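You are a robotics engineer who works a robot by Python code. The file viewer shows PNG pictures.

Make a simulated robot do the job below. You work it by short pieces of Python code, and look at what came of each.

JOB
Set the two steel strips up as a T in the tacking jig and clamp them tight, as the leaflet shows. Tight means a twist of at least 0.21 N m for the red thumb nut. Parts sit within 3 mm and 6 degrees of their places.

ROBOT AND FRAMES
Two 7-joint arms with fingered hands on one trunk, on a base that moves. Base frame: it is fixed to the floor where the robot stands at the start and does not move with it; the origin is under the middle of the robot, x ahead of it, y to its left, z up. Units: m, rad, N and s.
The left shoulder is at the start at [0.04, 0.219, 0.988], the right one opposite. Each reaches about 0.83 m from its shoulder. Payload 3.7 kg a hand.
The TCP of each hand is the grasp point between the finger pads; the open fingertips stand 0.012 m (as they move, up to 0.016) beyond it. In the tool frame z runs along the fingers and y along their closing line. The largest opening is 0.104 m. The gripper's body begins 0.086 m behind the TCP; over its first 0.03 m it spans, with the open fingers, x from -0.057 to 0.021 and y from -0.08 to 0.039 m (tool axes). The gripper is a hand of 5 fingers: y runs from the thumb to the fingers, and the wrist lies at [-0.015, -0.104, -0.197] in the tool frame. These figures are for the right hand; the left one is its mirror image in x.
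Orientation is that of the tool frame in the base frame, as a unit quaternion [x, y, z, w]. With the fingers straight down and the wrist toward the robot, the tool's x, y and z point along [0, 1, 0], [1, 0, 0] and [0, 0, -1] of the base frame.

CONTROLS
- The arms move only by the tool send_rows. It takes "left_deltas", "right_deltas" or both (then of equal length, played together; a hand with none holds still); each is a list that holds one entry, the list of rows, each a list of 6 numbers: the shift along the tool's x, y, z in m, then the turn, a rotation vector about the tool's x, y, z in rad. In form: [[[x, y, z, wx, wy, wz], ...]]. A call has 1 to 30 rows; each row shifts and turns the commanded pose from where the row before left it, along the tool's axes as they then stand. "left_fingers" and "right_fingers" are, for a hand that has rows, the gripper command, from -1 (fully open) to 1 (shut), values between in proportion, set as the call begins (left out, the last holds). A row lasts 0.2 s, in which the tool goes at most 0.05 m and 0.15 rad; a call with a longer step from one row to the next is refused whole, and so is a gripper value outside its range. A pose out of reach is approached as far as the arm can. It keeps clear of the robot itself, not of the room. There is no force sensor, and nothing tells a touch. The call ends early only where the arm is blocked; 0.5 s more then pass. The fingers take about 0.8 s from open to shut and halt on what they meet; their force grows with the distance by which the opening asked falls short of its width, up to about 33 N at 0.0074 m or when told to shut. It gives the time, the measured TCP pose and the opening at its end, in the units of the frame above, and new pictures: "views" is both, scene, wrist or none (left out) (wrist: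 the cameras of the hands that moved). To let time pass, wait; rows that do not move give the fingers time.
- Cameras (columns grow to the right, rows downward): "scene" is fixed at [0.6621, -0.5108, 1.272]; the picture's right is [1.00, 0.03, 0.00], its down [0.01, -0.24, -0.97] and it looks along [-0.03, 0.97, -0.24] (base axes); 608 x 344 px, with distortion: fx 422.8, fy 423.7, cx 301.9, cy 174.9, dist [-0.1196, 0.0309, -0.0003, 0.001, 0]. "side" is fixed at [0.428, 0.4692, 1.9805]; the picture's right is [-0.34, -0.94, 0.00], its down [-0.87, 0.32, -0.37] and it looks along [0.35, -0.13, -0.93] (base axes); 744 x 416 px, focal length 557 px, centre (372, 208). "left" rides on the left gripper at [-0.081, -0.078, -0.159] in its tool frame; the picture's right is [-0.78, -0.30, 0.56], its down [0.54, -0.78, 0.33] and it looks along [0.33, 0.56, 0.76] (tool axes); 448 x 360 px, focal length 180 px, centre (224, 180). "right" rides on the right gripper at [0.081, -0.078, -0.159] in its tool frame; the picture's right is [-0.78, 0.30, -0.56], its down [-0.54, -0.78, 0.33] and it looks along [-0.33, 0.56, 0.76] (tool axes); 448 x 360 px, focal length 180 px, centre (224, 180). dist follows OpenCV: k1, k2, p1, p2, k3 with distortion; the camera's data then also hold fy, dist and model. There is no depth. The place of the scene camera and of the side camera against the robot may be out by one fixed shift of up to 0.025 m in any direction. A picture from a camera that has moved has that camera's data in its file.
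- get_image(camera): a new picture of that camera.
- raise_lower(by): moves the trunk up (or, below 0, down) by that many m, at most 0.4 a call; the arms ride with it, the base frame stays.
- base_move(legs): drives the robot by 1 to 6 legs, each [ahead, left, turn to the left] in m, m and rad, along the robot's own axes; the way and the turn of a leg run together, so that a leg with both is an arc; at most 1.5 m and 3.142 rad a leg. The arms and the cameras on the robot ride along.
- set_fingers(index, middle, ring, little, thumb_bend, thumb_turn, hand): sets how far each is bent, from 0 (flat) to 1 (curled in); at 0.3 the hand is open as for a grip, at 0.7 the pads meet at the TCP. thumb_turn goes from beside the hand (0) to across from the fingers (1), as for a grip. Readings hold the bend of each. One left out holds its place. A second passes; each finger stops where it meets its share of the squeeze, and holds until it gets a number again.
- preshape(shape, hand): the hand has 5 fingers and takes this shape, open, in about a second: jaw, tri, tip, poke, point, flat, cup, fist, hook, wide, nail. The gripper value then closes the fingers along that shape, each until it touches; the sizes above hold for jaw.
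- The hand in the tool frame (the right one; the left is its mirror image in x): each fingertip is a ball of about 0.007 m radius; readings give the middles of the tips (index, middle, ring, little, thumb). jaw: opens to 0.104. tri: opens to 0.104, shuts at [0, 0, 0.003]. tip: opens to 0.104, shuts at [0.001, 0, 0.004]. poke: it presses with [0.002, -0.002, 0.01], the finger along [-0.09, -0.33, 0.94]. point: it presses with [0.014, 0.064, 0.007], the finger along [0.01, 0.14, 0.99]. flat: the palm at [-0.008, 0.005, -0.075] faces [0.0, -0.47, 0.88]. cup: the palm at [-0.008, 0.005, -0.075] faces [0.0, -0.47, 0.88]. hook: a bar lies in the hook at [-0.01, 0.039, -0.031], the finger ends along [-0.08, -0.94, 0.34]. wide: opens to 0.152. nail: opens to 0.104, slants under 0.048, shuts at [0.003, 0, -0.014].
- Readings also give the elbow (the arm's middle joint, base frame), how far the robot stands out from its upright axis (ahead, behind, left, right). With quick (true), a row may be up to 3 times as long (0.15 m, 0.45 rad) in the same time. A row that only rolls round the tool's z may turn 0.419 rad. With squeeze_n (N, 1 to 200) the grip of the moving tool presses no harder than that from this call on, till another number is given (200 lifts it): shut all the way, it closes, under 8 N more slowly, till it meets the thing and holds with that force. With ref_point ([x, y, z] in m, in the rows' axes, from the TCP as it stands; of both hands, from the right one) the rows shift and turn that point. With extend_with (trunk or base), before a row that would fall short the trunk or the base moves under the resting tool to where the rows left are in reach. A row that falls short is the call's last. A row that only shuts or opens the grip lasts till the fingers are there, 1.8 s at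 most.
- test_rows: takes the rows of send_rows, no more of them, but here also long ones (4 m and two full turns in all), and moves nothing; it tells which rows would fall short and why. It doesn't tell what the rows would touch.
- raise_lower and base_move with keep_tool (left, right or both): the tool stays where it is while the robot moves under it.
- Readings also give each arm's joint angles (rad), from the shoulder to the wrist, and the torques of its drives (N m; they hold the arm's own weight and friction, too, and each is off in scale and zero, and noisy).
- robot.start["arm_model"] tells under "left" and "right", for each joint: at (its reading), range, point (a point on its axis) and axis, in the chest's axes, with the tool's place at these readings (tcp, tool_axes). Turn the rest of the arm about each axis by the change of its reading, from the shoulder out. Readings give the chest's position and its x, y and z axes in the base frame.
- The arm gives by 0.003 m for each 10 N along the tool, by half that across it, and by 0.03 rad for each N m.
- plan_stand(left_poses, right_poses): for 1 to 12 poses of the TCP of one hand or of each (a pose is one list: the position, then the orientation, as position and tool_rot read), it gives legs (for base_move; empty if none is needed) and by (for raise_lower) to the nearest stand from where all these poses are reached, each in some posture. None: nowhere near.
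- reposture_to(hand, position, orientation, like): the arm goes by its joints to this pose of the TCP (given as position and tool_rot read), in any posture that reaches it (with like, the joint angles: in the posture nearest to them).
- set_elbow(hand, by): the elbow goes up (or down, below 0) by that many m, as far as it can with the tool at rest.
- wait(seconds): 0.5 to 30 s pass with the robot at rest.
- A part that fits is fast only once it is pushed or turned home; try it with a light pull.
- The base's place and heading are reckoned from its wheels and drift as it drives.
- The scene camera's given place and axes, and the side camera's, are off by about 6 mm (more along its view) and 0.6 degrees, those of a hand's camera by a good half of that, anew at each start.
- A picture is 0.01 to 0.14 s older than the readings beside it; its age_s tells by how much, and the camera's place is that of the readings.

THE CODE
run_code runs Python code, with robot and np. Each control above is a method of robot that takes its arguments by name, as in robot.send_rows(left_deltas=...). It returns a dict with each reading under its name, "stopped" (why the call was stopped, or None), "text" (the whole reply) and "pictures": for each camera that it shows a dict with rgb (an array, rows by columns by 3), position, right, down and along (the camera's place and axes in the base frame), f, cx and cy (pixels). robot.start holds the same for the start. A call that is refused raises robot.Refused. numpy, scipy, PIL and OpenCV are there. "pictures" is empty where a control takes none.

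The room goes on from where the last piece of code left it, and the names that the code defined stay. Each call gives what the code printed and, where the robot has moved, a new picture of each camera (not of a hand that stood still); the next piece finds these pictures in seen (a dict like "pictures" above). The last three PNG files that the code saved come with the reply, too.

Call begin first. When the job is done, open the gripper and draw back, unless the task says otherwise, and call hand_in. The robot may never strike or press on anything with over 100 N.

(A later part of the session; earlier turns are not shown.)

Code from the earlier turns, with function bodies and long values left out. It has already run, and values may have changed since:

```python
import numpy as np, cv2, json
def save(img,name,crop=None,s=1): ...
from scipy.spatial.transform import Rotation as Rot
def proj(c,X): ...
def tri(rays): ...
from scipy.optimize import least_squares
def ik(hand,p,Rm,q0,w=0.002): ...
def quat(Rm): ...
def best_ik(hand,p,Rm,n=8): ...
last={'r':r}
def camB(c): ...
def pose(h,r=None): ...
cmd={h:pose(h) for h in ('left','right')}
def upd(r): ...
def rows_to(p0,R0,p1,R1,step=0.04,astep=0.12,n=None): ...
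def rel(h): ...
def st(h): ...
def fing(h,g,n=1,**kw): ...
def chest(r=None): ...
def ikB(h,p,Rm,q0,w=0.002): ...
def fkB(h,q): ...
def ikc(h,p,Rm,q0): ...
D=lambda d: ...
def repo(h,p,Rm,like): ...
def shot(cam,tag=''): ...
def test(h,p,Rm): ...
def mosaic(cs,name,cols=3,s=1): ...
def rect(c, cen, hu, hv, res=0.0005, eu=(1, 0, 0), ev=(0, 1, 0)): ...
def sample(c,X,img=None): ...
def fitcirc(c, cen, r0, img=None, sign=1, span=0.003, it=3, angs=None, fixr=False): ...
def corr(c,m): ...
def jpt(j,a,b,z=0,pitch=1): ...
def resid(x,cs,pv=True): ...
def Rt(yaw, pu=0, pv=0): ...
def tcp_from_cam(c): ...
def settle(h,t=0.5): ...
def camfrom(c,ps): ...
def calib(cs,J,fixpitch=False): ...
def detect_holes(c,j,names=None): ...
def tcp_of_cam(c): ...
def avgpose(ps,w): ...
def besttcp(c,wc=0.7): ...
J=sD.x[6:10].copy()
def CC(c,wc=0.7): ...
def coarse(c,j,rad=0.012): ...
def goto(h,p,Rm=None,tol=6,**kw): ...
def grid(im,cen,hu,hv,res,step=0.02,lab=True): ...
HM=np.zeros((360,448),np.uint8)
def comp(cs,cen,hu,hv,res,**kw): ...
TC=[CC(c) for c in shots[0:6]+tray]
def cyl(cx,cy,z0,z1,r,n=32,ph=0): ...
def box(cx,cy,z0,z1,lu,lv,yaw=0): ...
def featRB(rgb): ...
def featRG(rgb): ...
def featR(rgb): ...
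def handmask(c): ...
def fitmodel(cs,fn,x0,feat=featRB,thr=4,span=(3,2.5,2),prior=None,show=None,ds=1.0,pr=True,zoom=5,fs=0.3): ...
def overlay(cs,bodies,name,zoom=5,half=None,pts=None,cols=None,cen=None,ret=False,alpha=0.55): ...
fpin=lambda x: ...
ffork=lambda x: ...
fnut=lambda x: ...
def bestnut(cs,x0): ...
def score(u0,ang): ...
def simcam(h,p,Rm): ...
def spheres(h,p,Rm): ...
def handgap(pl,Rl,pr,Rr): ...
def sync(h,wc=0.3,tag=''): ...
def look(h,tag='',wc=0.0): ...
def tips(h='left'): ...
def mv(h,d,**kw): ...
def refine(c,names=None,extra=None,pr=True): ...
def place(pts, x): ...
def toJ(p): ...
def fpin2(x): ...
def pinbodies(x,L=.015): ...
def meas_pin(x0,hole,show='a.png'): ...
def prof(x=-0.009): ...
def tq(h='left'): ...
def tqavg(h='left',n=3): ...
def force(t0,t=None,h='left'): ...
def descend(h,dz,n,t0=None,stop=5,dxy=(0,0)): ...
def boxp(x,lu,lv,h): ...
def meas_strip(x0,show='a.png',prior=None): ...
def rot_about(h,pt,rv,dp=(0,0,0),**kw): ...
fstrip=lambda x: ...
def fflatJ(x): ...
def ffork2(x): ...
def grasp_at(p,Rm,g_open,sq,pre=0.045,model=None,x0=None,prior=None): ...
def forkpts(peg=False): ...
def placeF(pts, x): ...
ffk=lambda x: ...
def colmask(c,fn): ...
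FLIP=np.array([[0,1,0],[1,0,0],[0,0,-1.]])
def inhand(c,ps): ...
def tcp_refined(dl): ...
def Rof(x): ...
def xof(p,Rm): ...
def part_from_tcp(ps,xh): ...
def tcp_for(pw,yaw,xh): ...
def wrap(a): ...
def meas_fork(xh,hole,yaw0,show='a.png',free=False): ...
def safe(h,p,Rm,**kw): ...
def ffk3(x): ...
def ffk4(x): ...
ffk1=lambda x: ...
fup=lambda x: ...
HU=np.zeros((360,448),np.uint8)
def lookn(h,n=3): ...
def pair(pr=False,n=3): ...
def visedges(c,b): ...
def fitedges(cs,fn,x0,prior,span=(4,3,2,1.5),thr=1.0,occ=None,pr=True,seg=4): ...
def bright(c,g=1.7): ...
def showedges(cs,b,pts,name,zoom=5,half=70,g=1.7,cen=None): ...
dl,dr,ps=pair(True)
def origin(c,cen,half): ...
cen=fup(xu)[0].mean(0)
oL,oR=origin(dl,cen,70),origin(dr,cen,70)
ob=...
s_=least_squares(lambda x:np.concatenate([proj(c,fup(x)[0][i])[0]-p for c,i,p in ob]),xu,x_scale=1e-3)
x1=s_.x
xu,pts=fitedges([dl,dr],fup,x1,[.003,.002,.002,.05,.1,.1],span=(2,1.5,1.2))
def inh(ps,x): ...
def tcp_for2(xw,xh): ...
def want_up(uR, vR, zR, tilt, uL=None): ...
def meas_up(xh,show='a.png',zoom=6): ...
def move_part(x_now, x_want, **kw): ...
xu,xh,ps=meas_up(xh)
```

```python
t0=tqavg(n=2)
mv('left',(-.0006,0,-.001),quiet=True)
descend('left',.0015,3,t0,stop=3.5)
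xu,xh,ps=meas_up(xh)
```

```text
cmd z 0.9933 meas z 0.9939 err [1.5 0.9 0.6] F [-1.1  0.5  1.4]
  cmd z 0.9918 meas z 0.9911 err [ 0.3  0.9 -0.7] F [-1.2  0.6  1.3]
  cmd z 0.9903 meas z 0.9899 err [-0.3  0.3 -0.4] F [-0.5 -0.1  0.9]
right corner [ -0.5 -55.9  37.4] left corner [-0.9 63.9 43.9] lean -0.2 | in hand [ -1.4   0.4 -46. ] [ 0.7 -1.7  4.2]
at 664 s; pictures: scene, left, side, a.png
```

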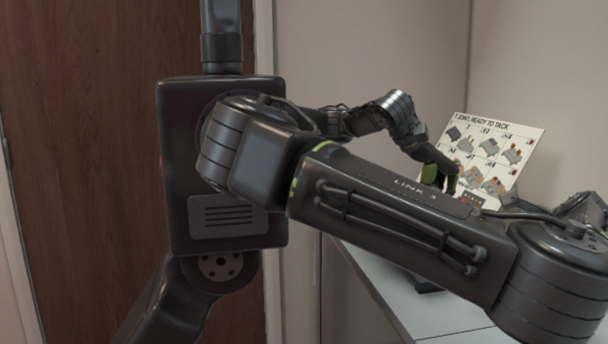

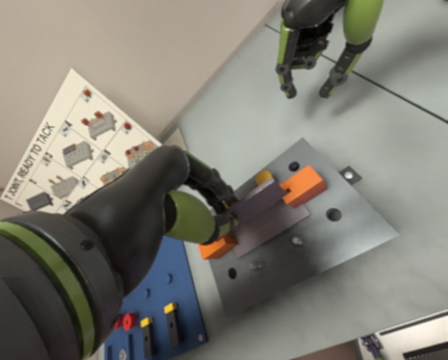

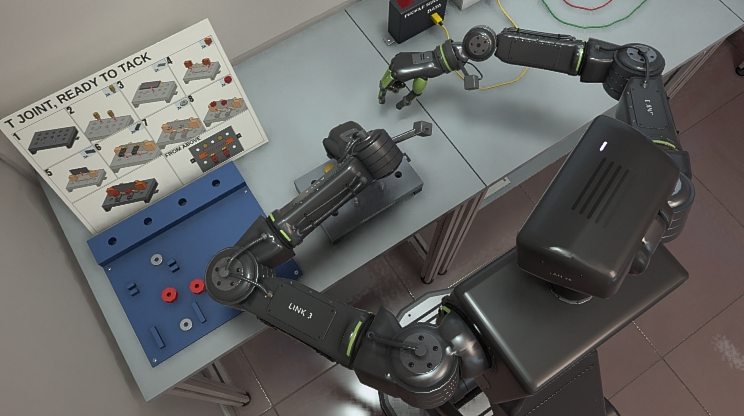

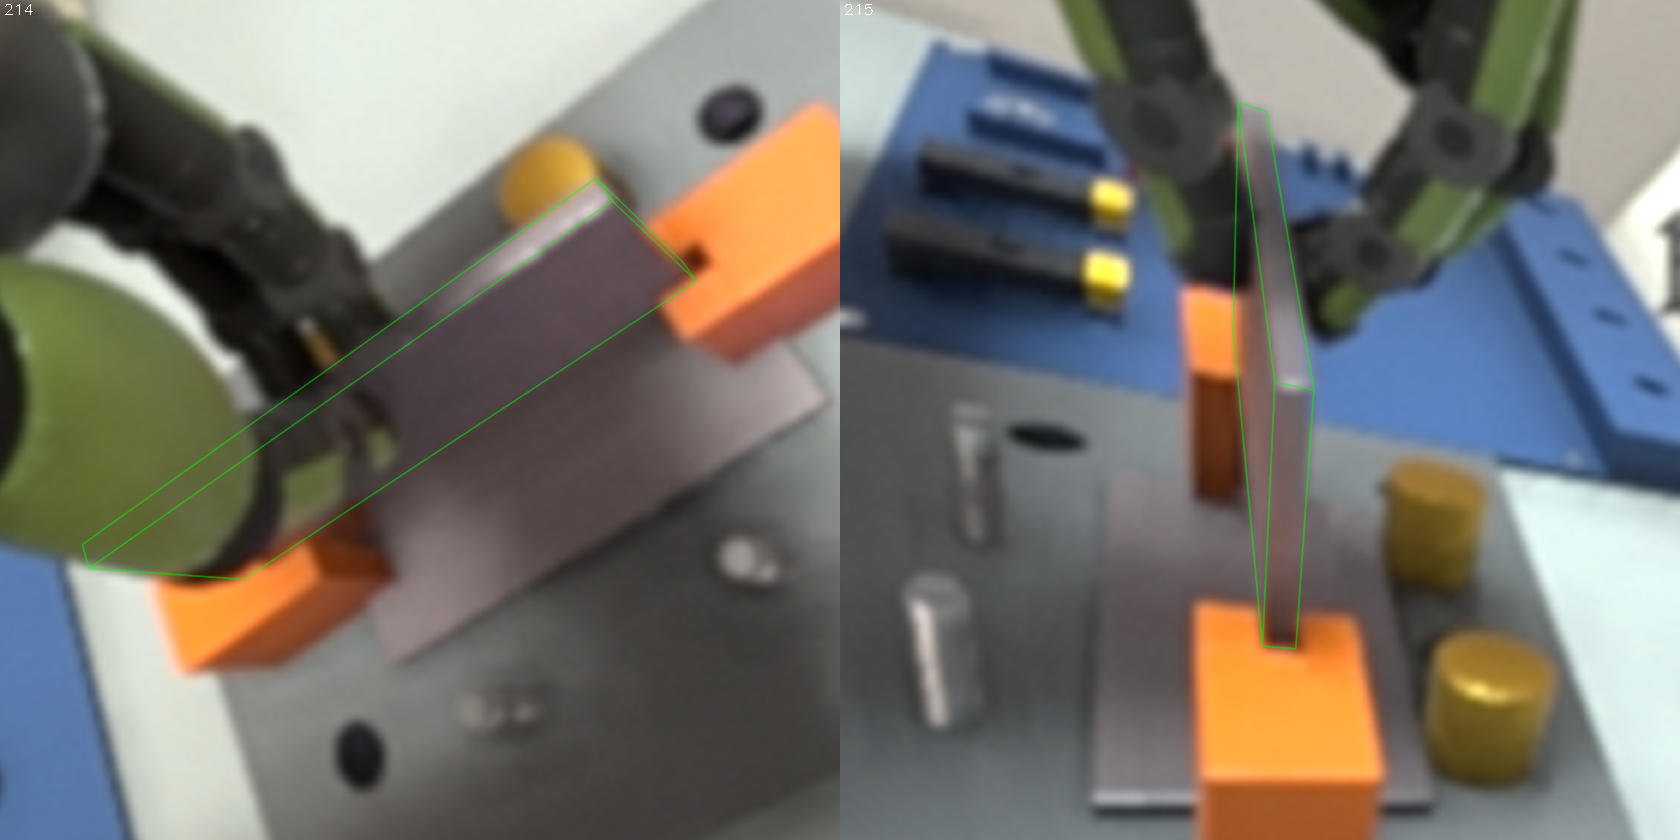

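```python
move_part(xu,want_up(-.0002,-.0605,.0355,.058,0.0004),step=.0015,astep=.01)
xu,xh,ps=meas_up(xh);print(force(t0))
```

```text
left p [0.9804 0.1127 0.9896] err mm [ 1. -0.  1.] deg [-0.18 -0.51  0.01] w 0.0004 elb [0.84 0.41 1.12] q [ 1.31  0.56 -1.28  2.11  0.83 -1.72  1.29]
right corner [ -0.  -60.2  35.2] left corner [ 1.2 59.5 43.1] lean 0.51 | in hand [ -1.7   0.8 -45.9] [ 1.2 -0.9  4. ]
[-0.2787  0.4658  0.4489]
at 666 s; pictures: scene, left, side, a.png
```

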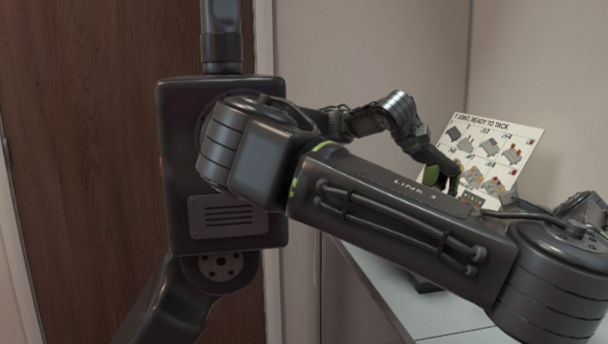

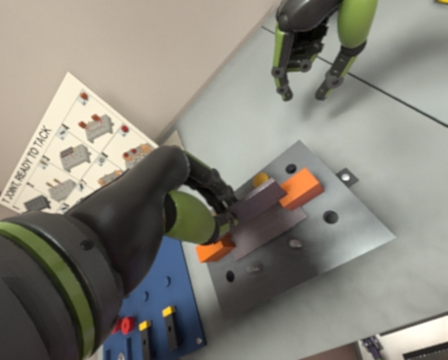

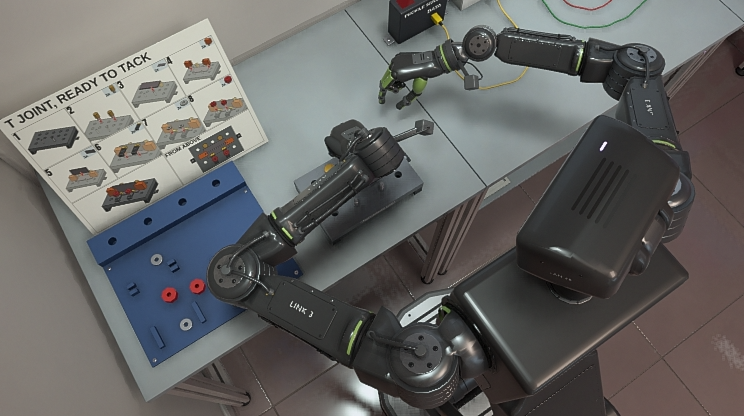

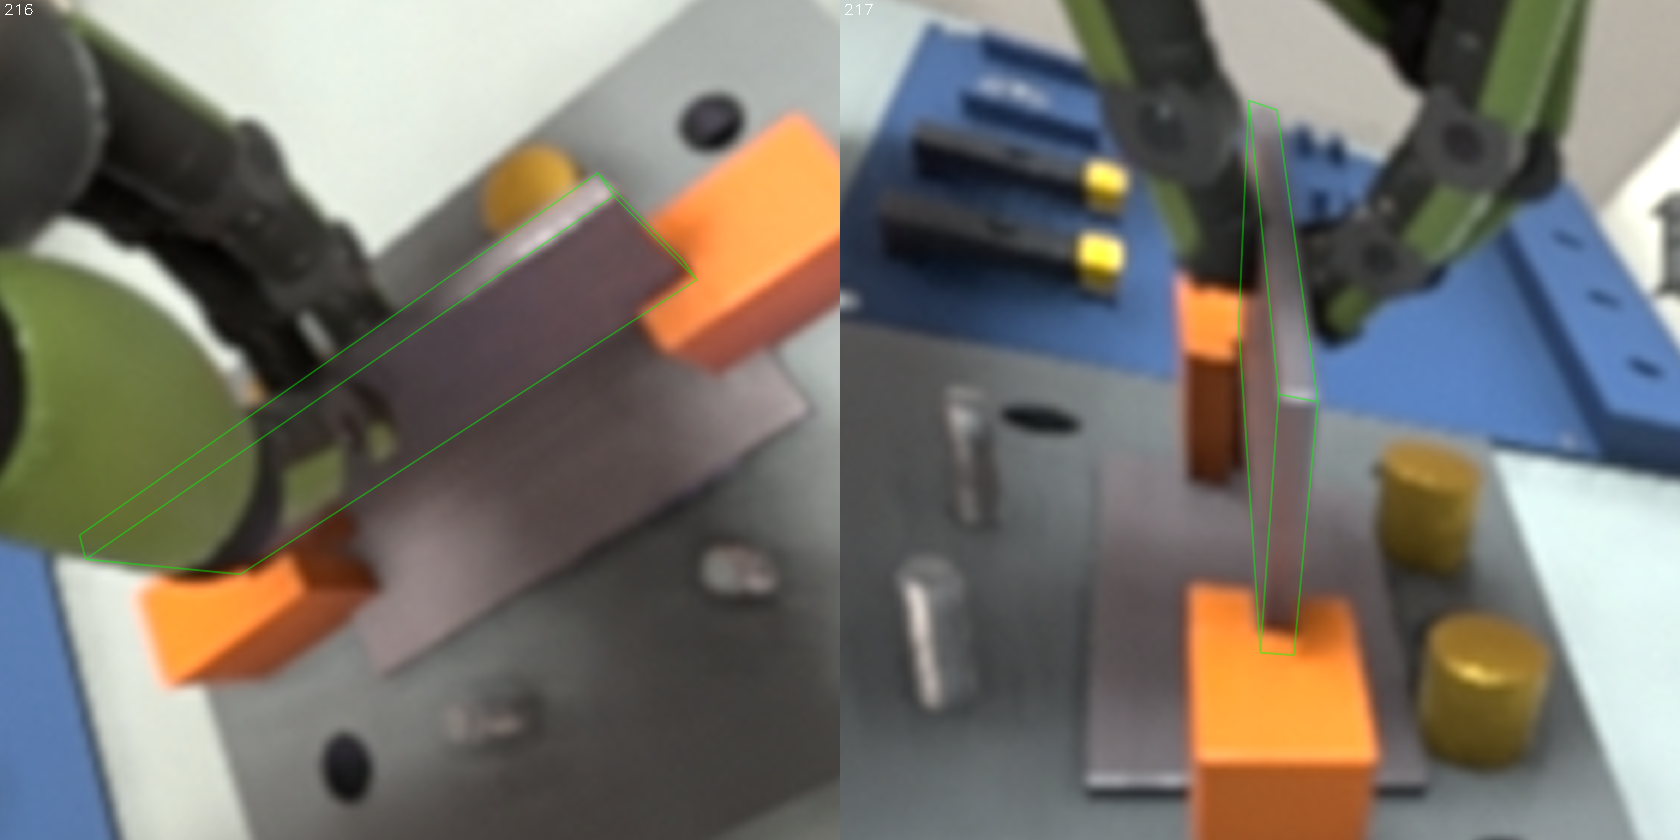

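```python
move_part(xu,want_up(-.0002,-.0603,.0352,.052,0.0002),step=.001,astep=.006)
xu,xh,ps=meas_up(xh);print(force(t0))
```

```text
left p [0.9787 0.1138 0.9882] err mm [0.3 0.5 0.3] deg [ 0.08 -0.24 -0.27] w 0.0004 elb [0.84 0.42 1.12] q [ 1.3   0.56 -1.28  2.13  0.82 -1.71  1.3 ]
right corner [ -0.6 -60.2  35. ] left corner [ 0.1 59.6 40.8] lean 0.01 | in hand [ -1.8   0.8 -46.2] [ 0.9 -1.1  4.2]
[-0.0746  0.4333  0.3421]
at 667 s; pictures: scene, side, a.png
```

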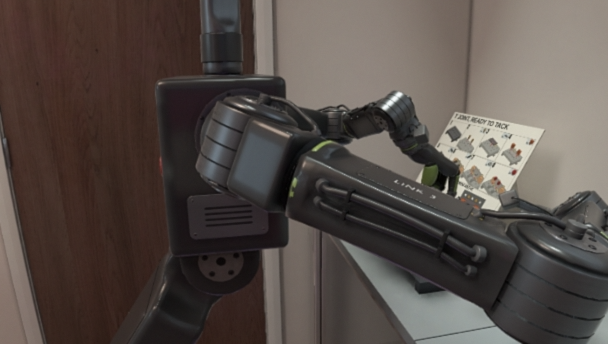

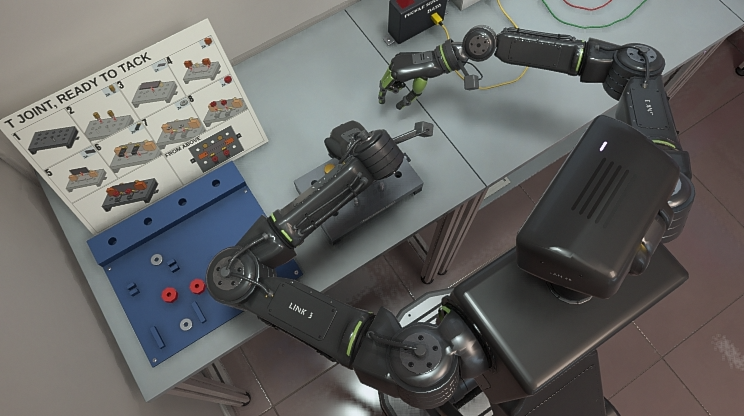

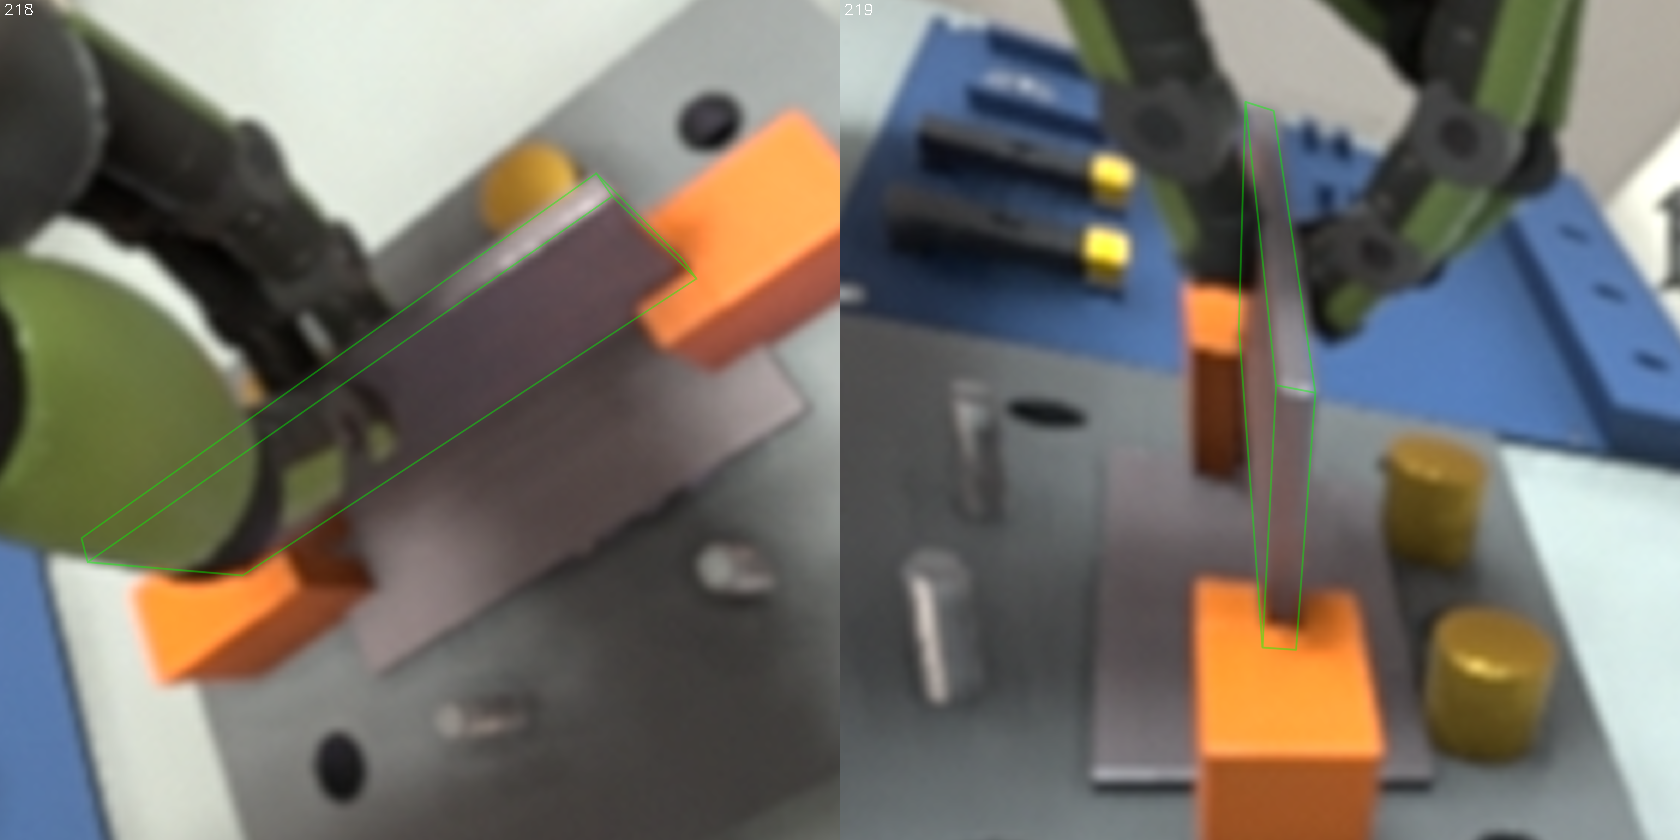

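```python
move_part(xu,want_up(-.0003,-.0602,.0345,.005,0.0004),step=.001,astep=.01)
xu,xh,ps=meas_up(xh);print(force(t0))
```

```text
left p [0.9784 0.1179 0.9855] err mm [-0.3  2.5  0.7] deg [ 0.02  0.15 -0.22] w 0.0004 elb [0.83 0.43 1.12] q [ 1.28  0.6  -1.25  2.14  0.83 -1.67  1.3 ]
right corner [ -0.3 -59.6  34.3] left corner [-0.4 60.4 35.6] lean -0.41 | in hand [ -1.2   1.1 -46. ] [ 1.2 -1.8  4.5]
[-0.258   0.5196  1.1564]
at 669 s; pictures: scene, left, side, a.png
```

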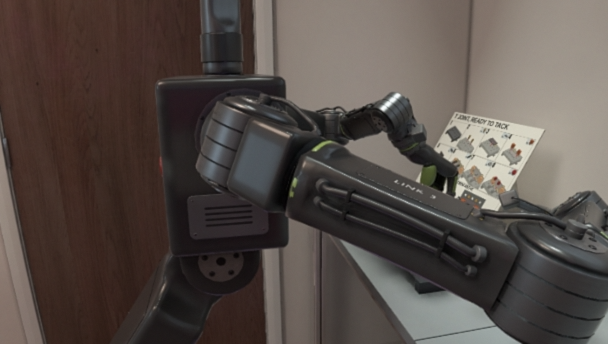

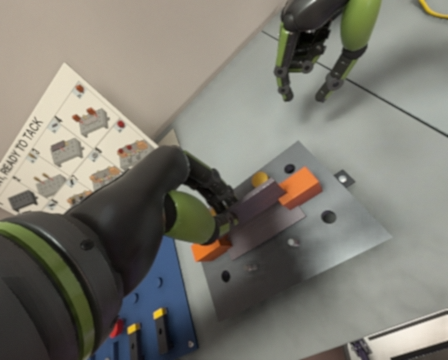

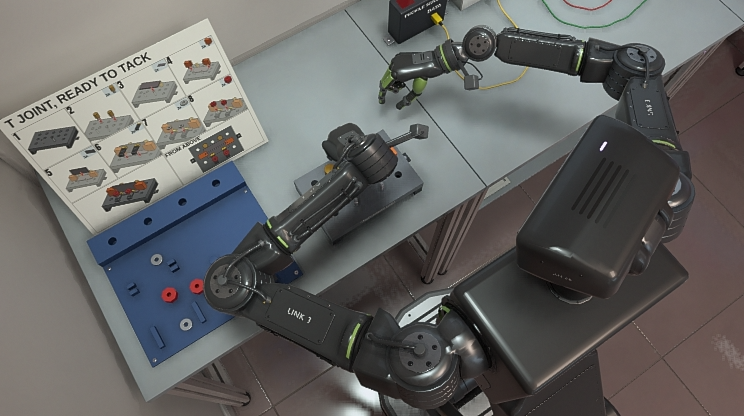

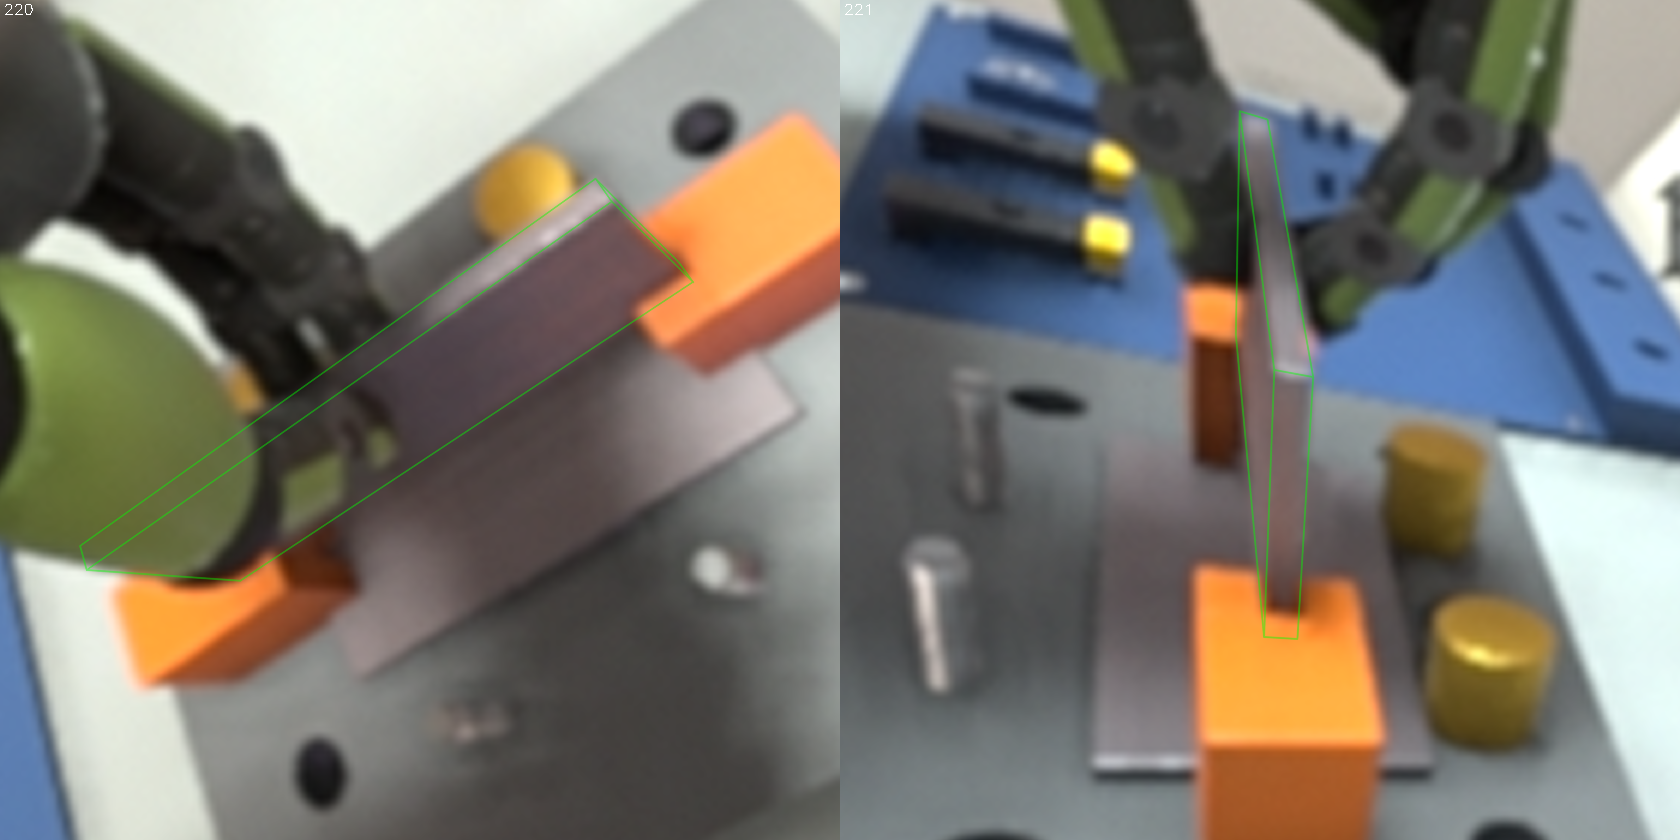

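```python
rot_about('left',xu[:3],[-.008,.004,0],(0.0002,-.0003,0),quiet=True)
hit=descend('left',.003,9,t0,stop=5)
xu,xh,ps=meas_up(xh,zoom=4)
```

```text
cmd z 0.9818 meas z 0.9832 err [0.2 0.2 1.4] F [-0.8  1.2  1.5]
  cmd z 0.9788 meas z 0.9799 err [0.4 1.3 1.1] F [-0.6  1.   1.1]
  cmd z 0.9758 meas z 0.9767 err [0.  0.2 0.9] F [-0.8  1.1  0.9]
  cmd z 0.9728 meas z 0.9731 err [0.1 1.4 0.3] F [-0.4  1.1  0.7]
  cmd z 0.9698 meas z 0.9709 err [0.1 0.6 1.1] F [-0.7  1.2  1.3]
  cmd z 0.9668 meas z 0.9672 err [-1.3  0.1  0.4] F [-0.2  1.   1.1]
  cmd z 0.9638 meas z 0.9660 err [0.5 0.1 2.2] F [-1.2  1.7  2.1]
  cmd z 0.9608 meas z 0.9595 err [ 0.6  1.5 -1.3] F [-0.3  1.1  1. ]
  cmd z 0.9578 meas z 0.9572 err [-2.1  0.4 -0.6] F [0.1 1.  0.8]
right corner [  0.1 -58.9   6.1] left corner [-1.9 61.  10.3] lean -0.68 | in hand [ -1.4   2.3 -45. ] [ 3.1 -2.1  5.4]
at 676 s; pictures: scene, left, side, a.png
```

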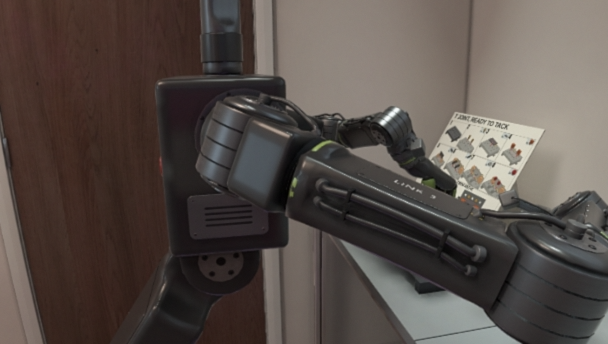

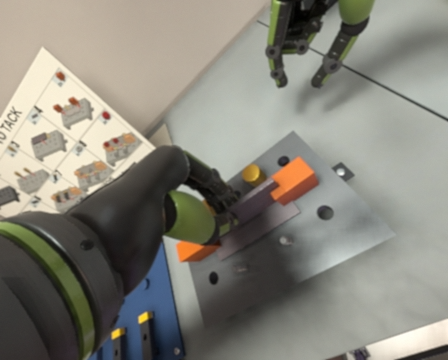

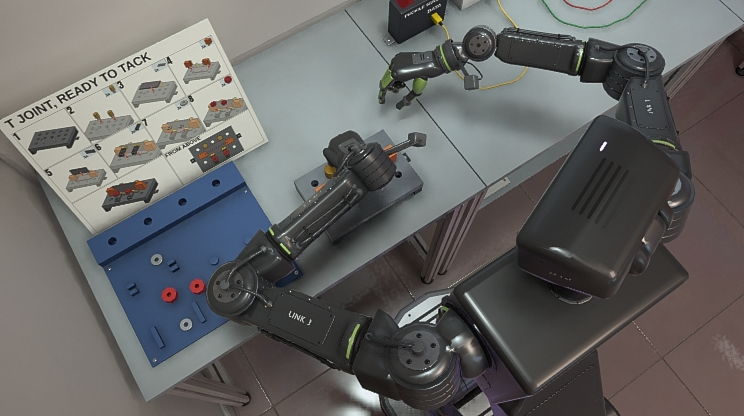

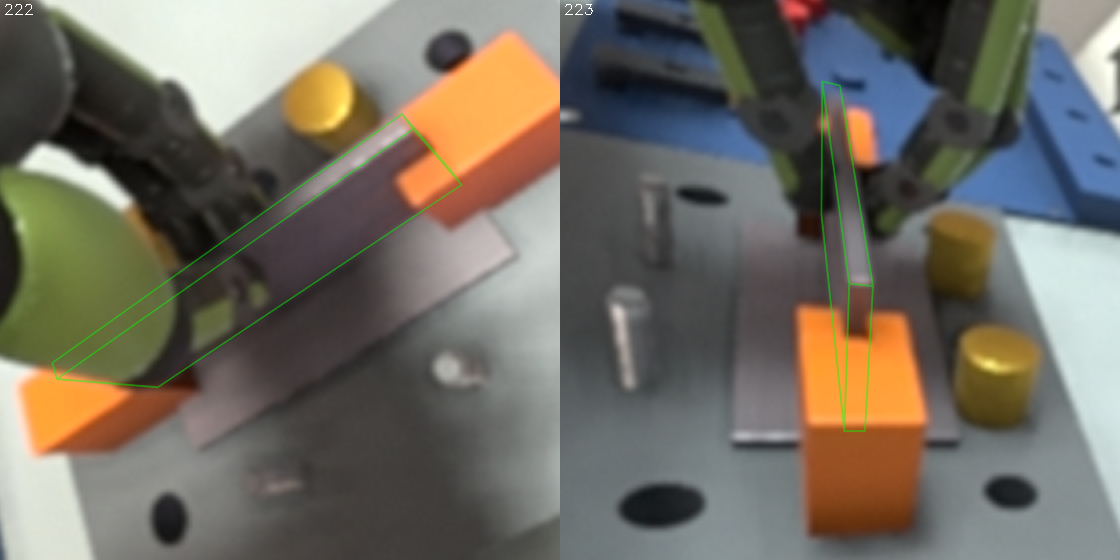

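```python
hit=descend('left',.0015,6,t0,stop=6)
assert hit
fing('left',0.6,n=3);fing('left',0.4,n=2)
mv('left',(0,0,.03),step=.006,quiet=True)
VC=[]
for p,y in ((jpt(J,.05,.03,.10),-5),(jpt(J,.07,.12,.10),-20),(jpt(J,.0,.06,.10),-65)):
    safe('left',p,D(y),quiet=True);dl,dr,ps=pair(n=2);dl['mask']=HM;VC.append(dl)
def occF(c,X):
    for s in np.linspace(0,.05,26):
        q=toJ(X+(c['position']-X)/np.linalg.norm(c['position']-X)*s)
        if q[2]<.041 and .047<abs(q[1])<.095 and abs(q[0])<.013: return True
    return False
xu,pts=fitedges(VC+[dr],fup,np.r_[jpt(J,0,0,.005),0,0,J[3]],[.002,.002,.003,.03,.03,.03],span=(2.5,1.5,1.2),occ=occF)
print(np.round(toJ(xu[:3])*1000,1),np.degrees(xu[3:]-[0,0,J[3]]))
showedges(VC+[dr],fup(xu)[0],None,'a.png',zoom=3,half=75,g=1.1)
```

```text
cmd z 0.9563 meas z 0.9564 err [-1.1  0.   0.1] F [-0.5  1.5  0.9]
  cmd z 0.9548 meas z 0.9555 err [-1.7  1.1  0.7] F [-0.3  1.4  1.5]
  cmd z 0.9533 meas z 0.9552 err [-1.6  1.1  1.9] F [0.  1.3 4.3]
  cmd z 0.9518 meas z 0.9550 err [-1.9  1.1  3.2] F [-0.2  1.2  7.1]
n 236 med 0.18
[-0.8 -0.6  4.3] [ 0.3157 -0.576  -0.0627]
at 688 s; pictures: scene, left, side, a.png
```

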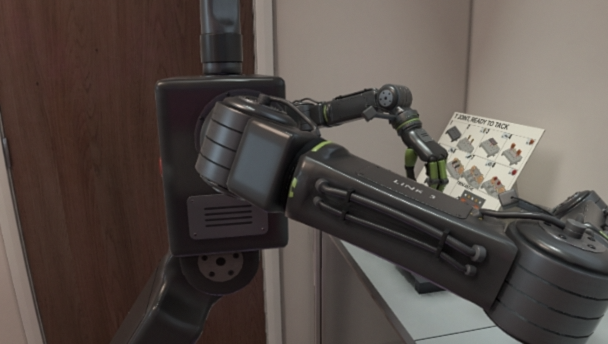

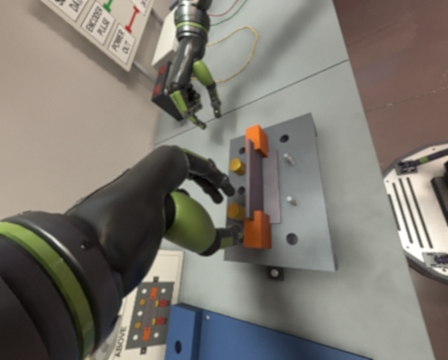

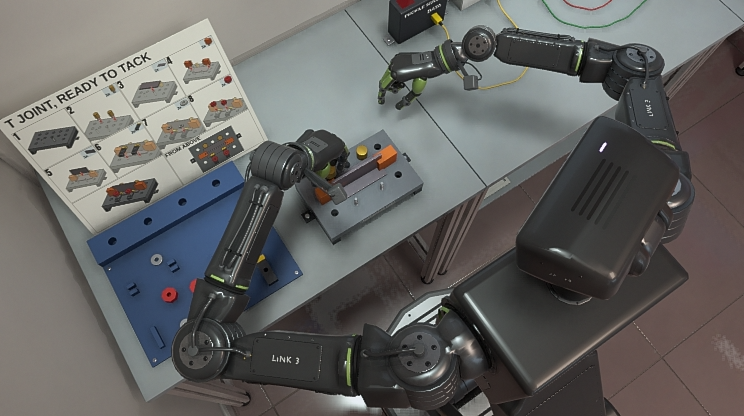

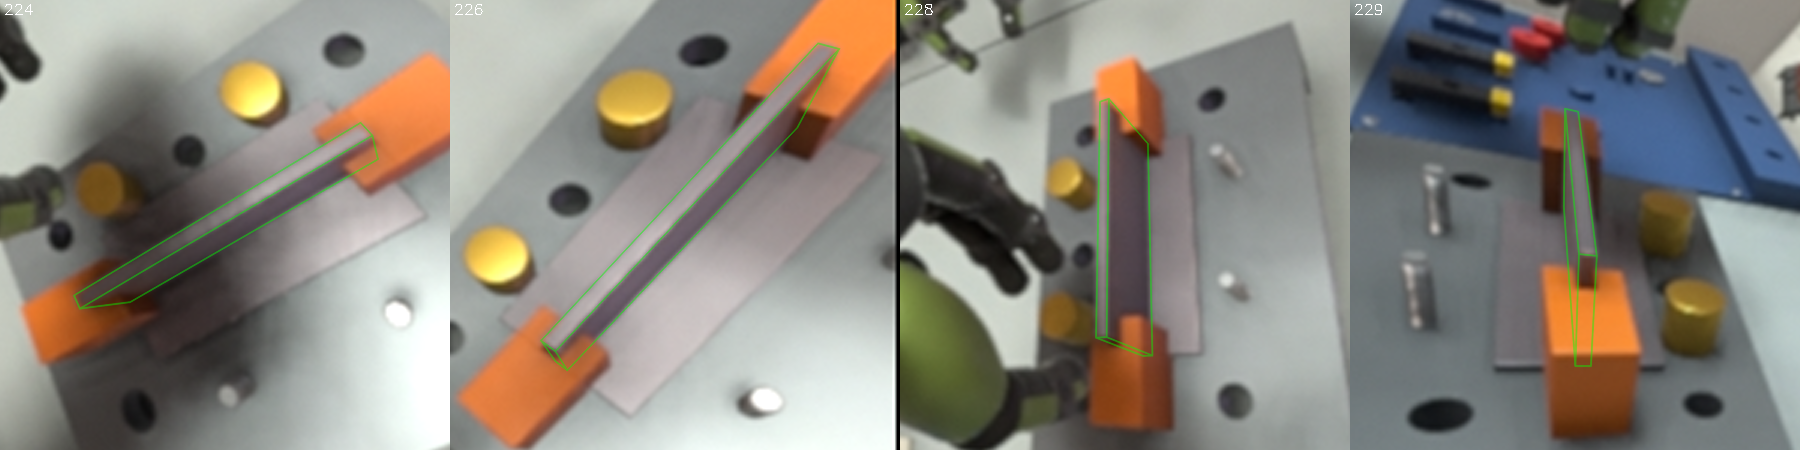

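```python
safe('left',(1.0,.30,1.01),D(-60),quiet=True)
KC=[]
for p,y in [((.99,.36,.95),-70),((.96,.38,.94),-90),((.95,.44,.94),-45),((.99,.47,.95),0),((0.93,.40,.94),-70)]:
    safe('left',p,D(y),quiet=True);d=sync('left');d['mask']=HM;KC.append(d)
allc=KC+TC
def trihole(cs,X,r,sign=1,span=.002,pr=True):
    X=np.array(X,float)
    for it in range(3):
        rs=[];rr=[]
        for c in cs:
            q=proj(c,X)[0];m=handmask(c)
            if not(12<q[0]<436 and 12<q[1]<348) or m[int(q[1]),int(q[0])] or (X-c['position'])@c['along']<0: continue
            f=fitcirc(c,X,r,sign=sign,span=span)
            if f and f[2]<.3: rs.append((c['position'],(f[0]-c['position'])/np.linalg.norm(f[0]-c['position'])));rr.append(f[1])
        X,e=tri(rs)
    if pr: print(X,len(rs),np.round(e*1000,1),'r',np.round(np.median(rr)*1000,2))
    return X
hB=trihole(allc,[.918,.3763,.879],.0048);hA=trihole(allc,[.917,.4567,.879],.0048)
cen=np.array([.916,.416,hB[2]])
save(grid(comp(allc,cen,.045,.065,.00012),cen,.045,.065,.00012,.01),'a.png')
cr=refine(lookn('right'))
save(rect(cr,[.916,.365,.872],.025,.05,.00012,eu=(0,0,1),ev=(-1,0,0))[0],'b.png')
```

```text
[0.9152 0.3762 0.8801] 13 [0.1 0.8 0.1 0.9 0.1 0.4 0.6 0.3 1.  0.1 0.3 0.4 1.1] r 4.89
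[0.9146 0.4563 0.88  ] 14 [0.3 0.9 0.1 0.7 0.4 1.1 0.4 0.3 1.1 0.2 0.6 0.6 0.6 1.2] r 4.93
 refine right ['b5', 'f1', 'f5'] [ 0.3 -0.4 -0.  -0.6  0.7  1.6] res 0.04
at 701 s; pictures: scene, left, side, a.png, b.png
```

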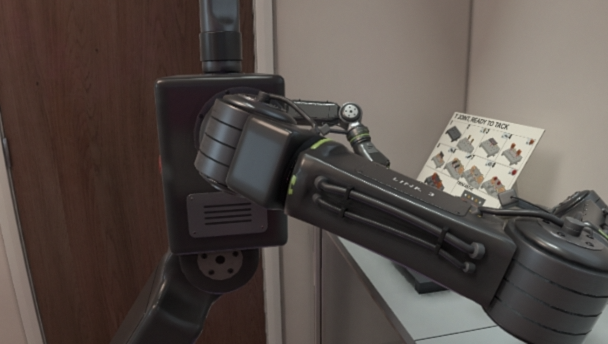

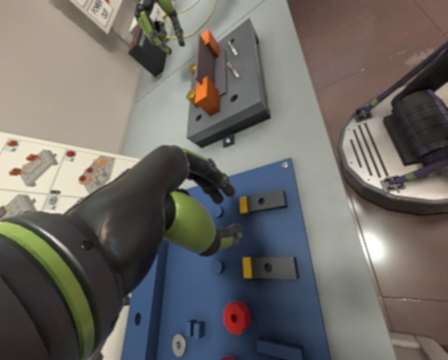

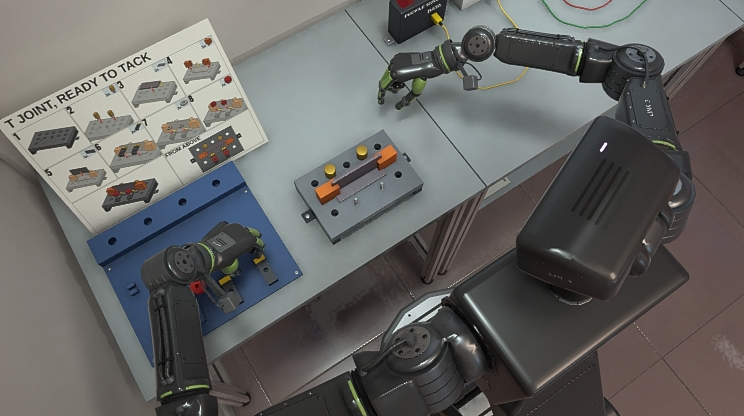

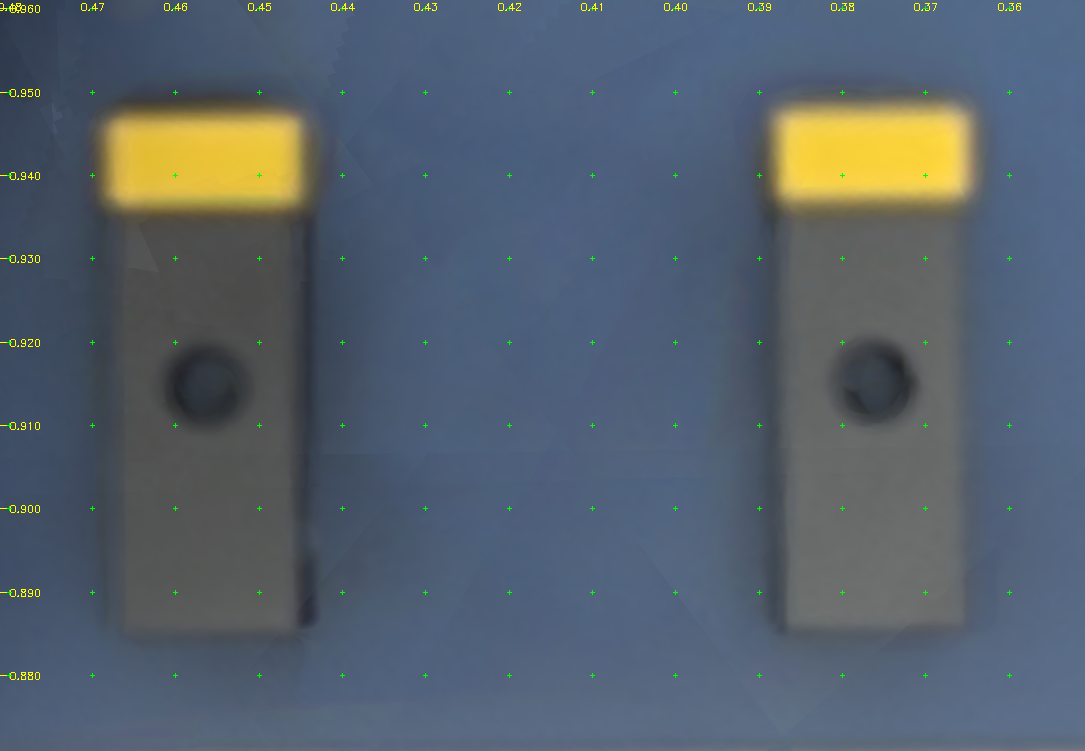

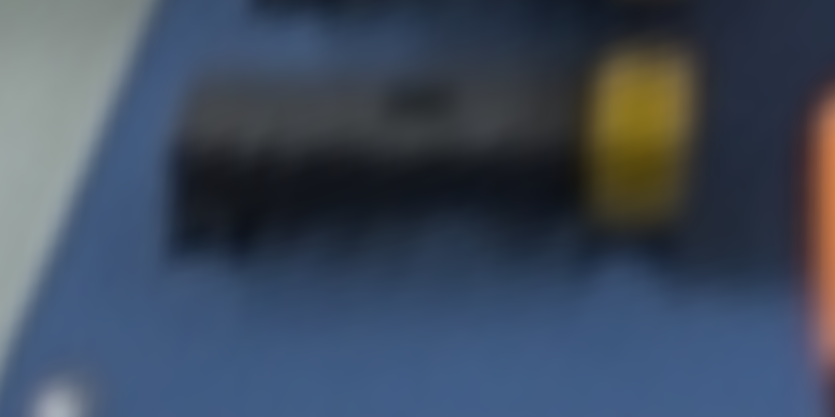

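```python
Rg=Rt(-89.7,0,-6);gp=np.array([hB[0]-.0055,hB[1],.8805])
safe('left',gp+[0,0,.05],Rg,quiet=True,left_fingers=0.2);st('left');print(last['r']['stands out'])
test('left',gp,Rg)
d0,d1=grasp_at(gp,Rg,0.2,14,pre=.035);print(last['r']['stands out'])
def clamp_bodies(x): return [placeF(box(.0015,0,-.010,0,.062,.022),x)]
def clamp_show(x): return [placeF(box(-.0035,0,-.010,0,.052,.022),x),placeF(box(.0275,0,-.0103,0.0003,.010,.0226),x),placeF(cyl(0,0,0,0,.005),x)]
xc=np.r_[hB,0,0,.006]
overlay([d0,d1],clamp_show(xc),'a.png',zoom=5,half=55)
```

```text
left p [0.9074 0.376  0.9289] err mm [-2.3 -0.2 -1.6] deg [-0.04 -0.23  0.03] w 0.0396 elb [0.62 0.57 1.16] q [ 0.81  1.42 -0.93  1.84  2.04 -1.18 -1.37]
[0.607, 0.324, 0.596, 0.501]
every row is in reach
left fingertips at the last pose, as now bent (base frame): [[0.792, 0.551, 0.875], [0.808, 0.556, 0.877], [0.81, 0.592, 0.937], [0.82, 0.596, 0.945], [0.788, 0.608, 0.877]]
grasp err [-0.5 -0.8  1.4]
left p [0.9086 0.3748 0.8815] err mm [-0.6 -0.7 -0.2] deg [-0.02  0.07  0.03] w 0.0158 elb [0.63 0.56 1.14] q [ 0.73  1.38 -0.97  1.78  2.01 -1.11 -1.44]
 tips i,m,t [[-9.0, 14.6, 4.0], [7.0, 14.2, 3.7], [0.4, -17.8, 3.0]] w 0.0158 bend [0.65, 0.65, 0.99, 1.0, 0.63, 1.0]
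[0.607, 0.324, 0.594, 0.501]
at 708 s; pictures: scene, left, side, a.png
```

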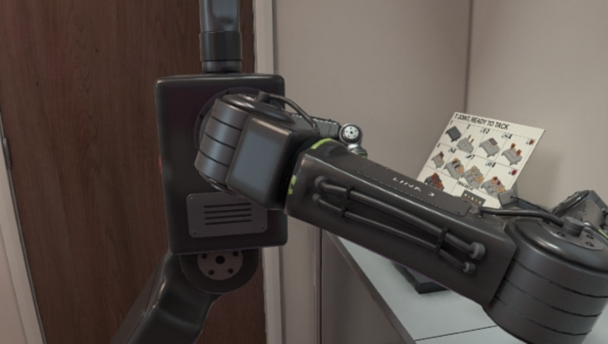

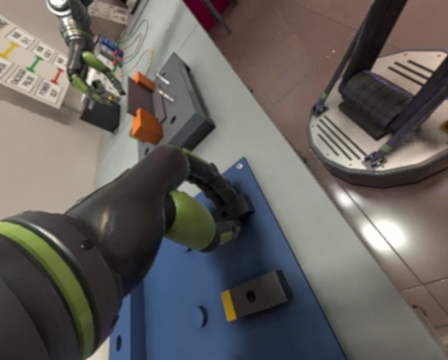

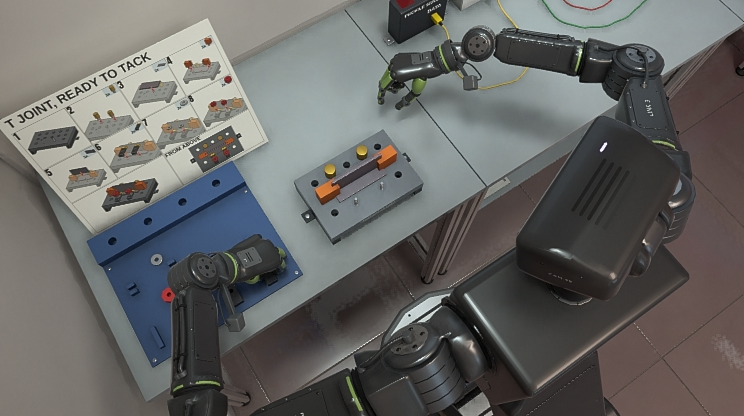

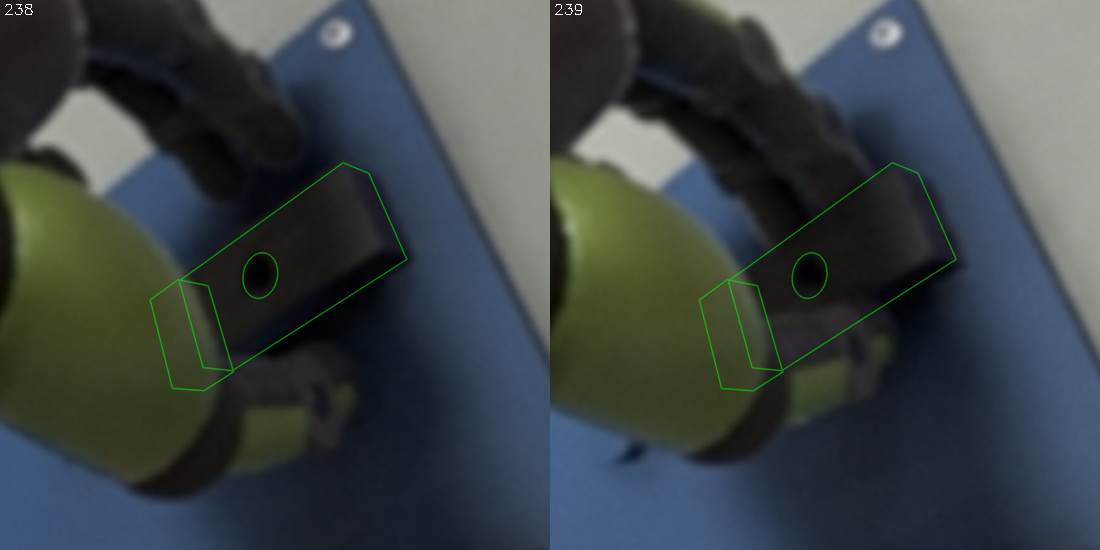

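```python
fing('left',0.25,n=3);t0=tqavg(n=2)
mv('left',(0.0005,.0005,-.0023),step=.001);print(force(t0))
fing('left',1,squeeze_n=14);settle('left');st('left');tips()
d0=look('left');xh=inh(d0['best'],xc)
mv('left',(0,0,.012),step=.003,quiet=True);settle('left',1.);tips();d1=lookn('left')
print(xh)
ih=[inhand(d,d['best']) for d in (d0,d1)]
overlay([bright(d,2.) for d in ih],clamp_show(xh),'a.png',zoom=5,half=55)
```

```text
left p [0.9093 0.3774 0.8791] err mm [-0.3  1.4 -0.3] deg [-0.02  0.07  0.03] w 0.0395 elb [0.63 0.57 1.14] q [ 0.73  1.37 -0.97  1.78  2.01 -1.11 -1.44]
[-0.6172  0.2614  0.8123]
left p [0.909  0.3773 0.8792] err mm [-0.7  1.4 -0.2] deg [-0.13  0.09  0.02] w 0.016 elb [0.63 0.57 1.14] q [ 0.73  1.37 -0.97  1.78  2.01 -1.11 -1.44]
 tips i,m,t [[-8.7, 13.0, 4.5], [9.0, 13.2, 3.9], [-0.3, -17.7, 2.9]] w 0.016 bend [0.65, 0.65, 0.99, 1.0, 0.62, 1.0]
 tips i,m,t [[-9.6, 12.6, 4.0], [9.0, 13.2, 3.9], [-0.3, -17.7, 2.9]] w 0.0157 bend [0.64, 0.65, 1.0, 1.0, 0.62, 1.0]
[ 0.0008  0.0053  0.0006 -0.0994  0.0027  1.5722]
at 715 s; pictures: scene, left, side, a.png
```

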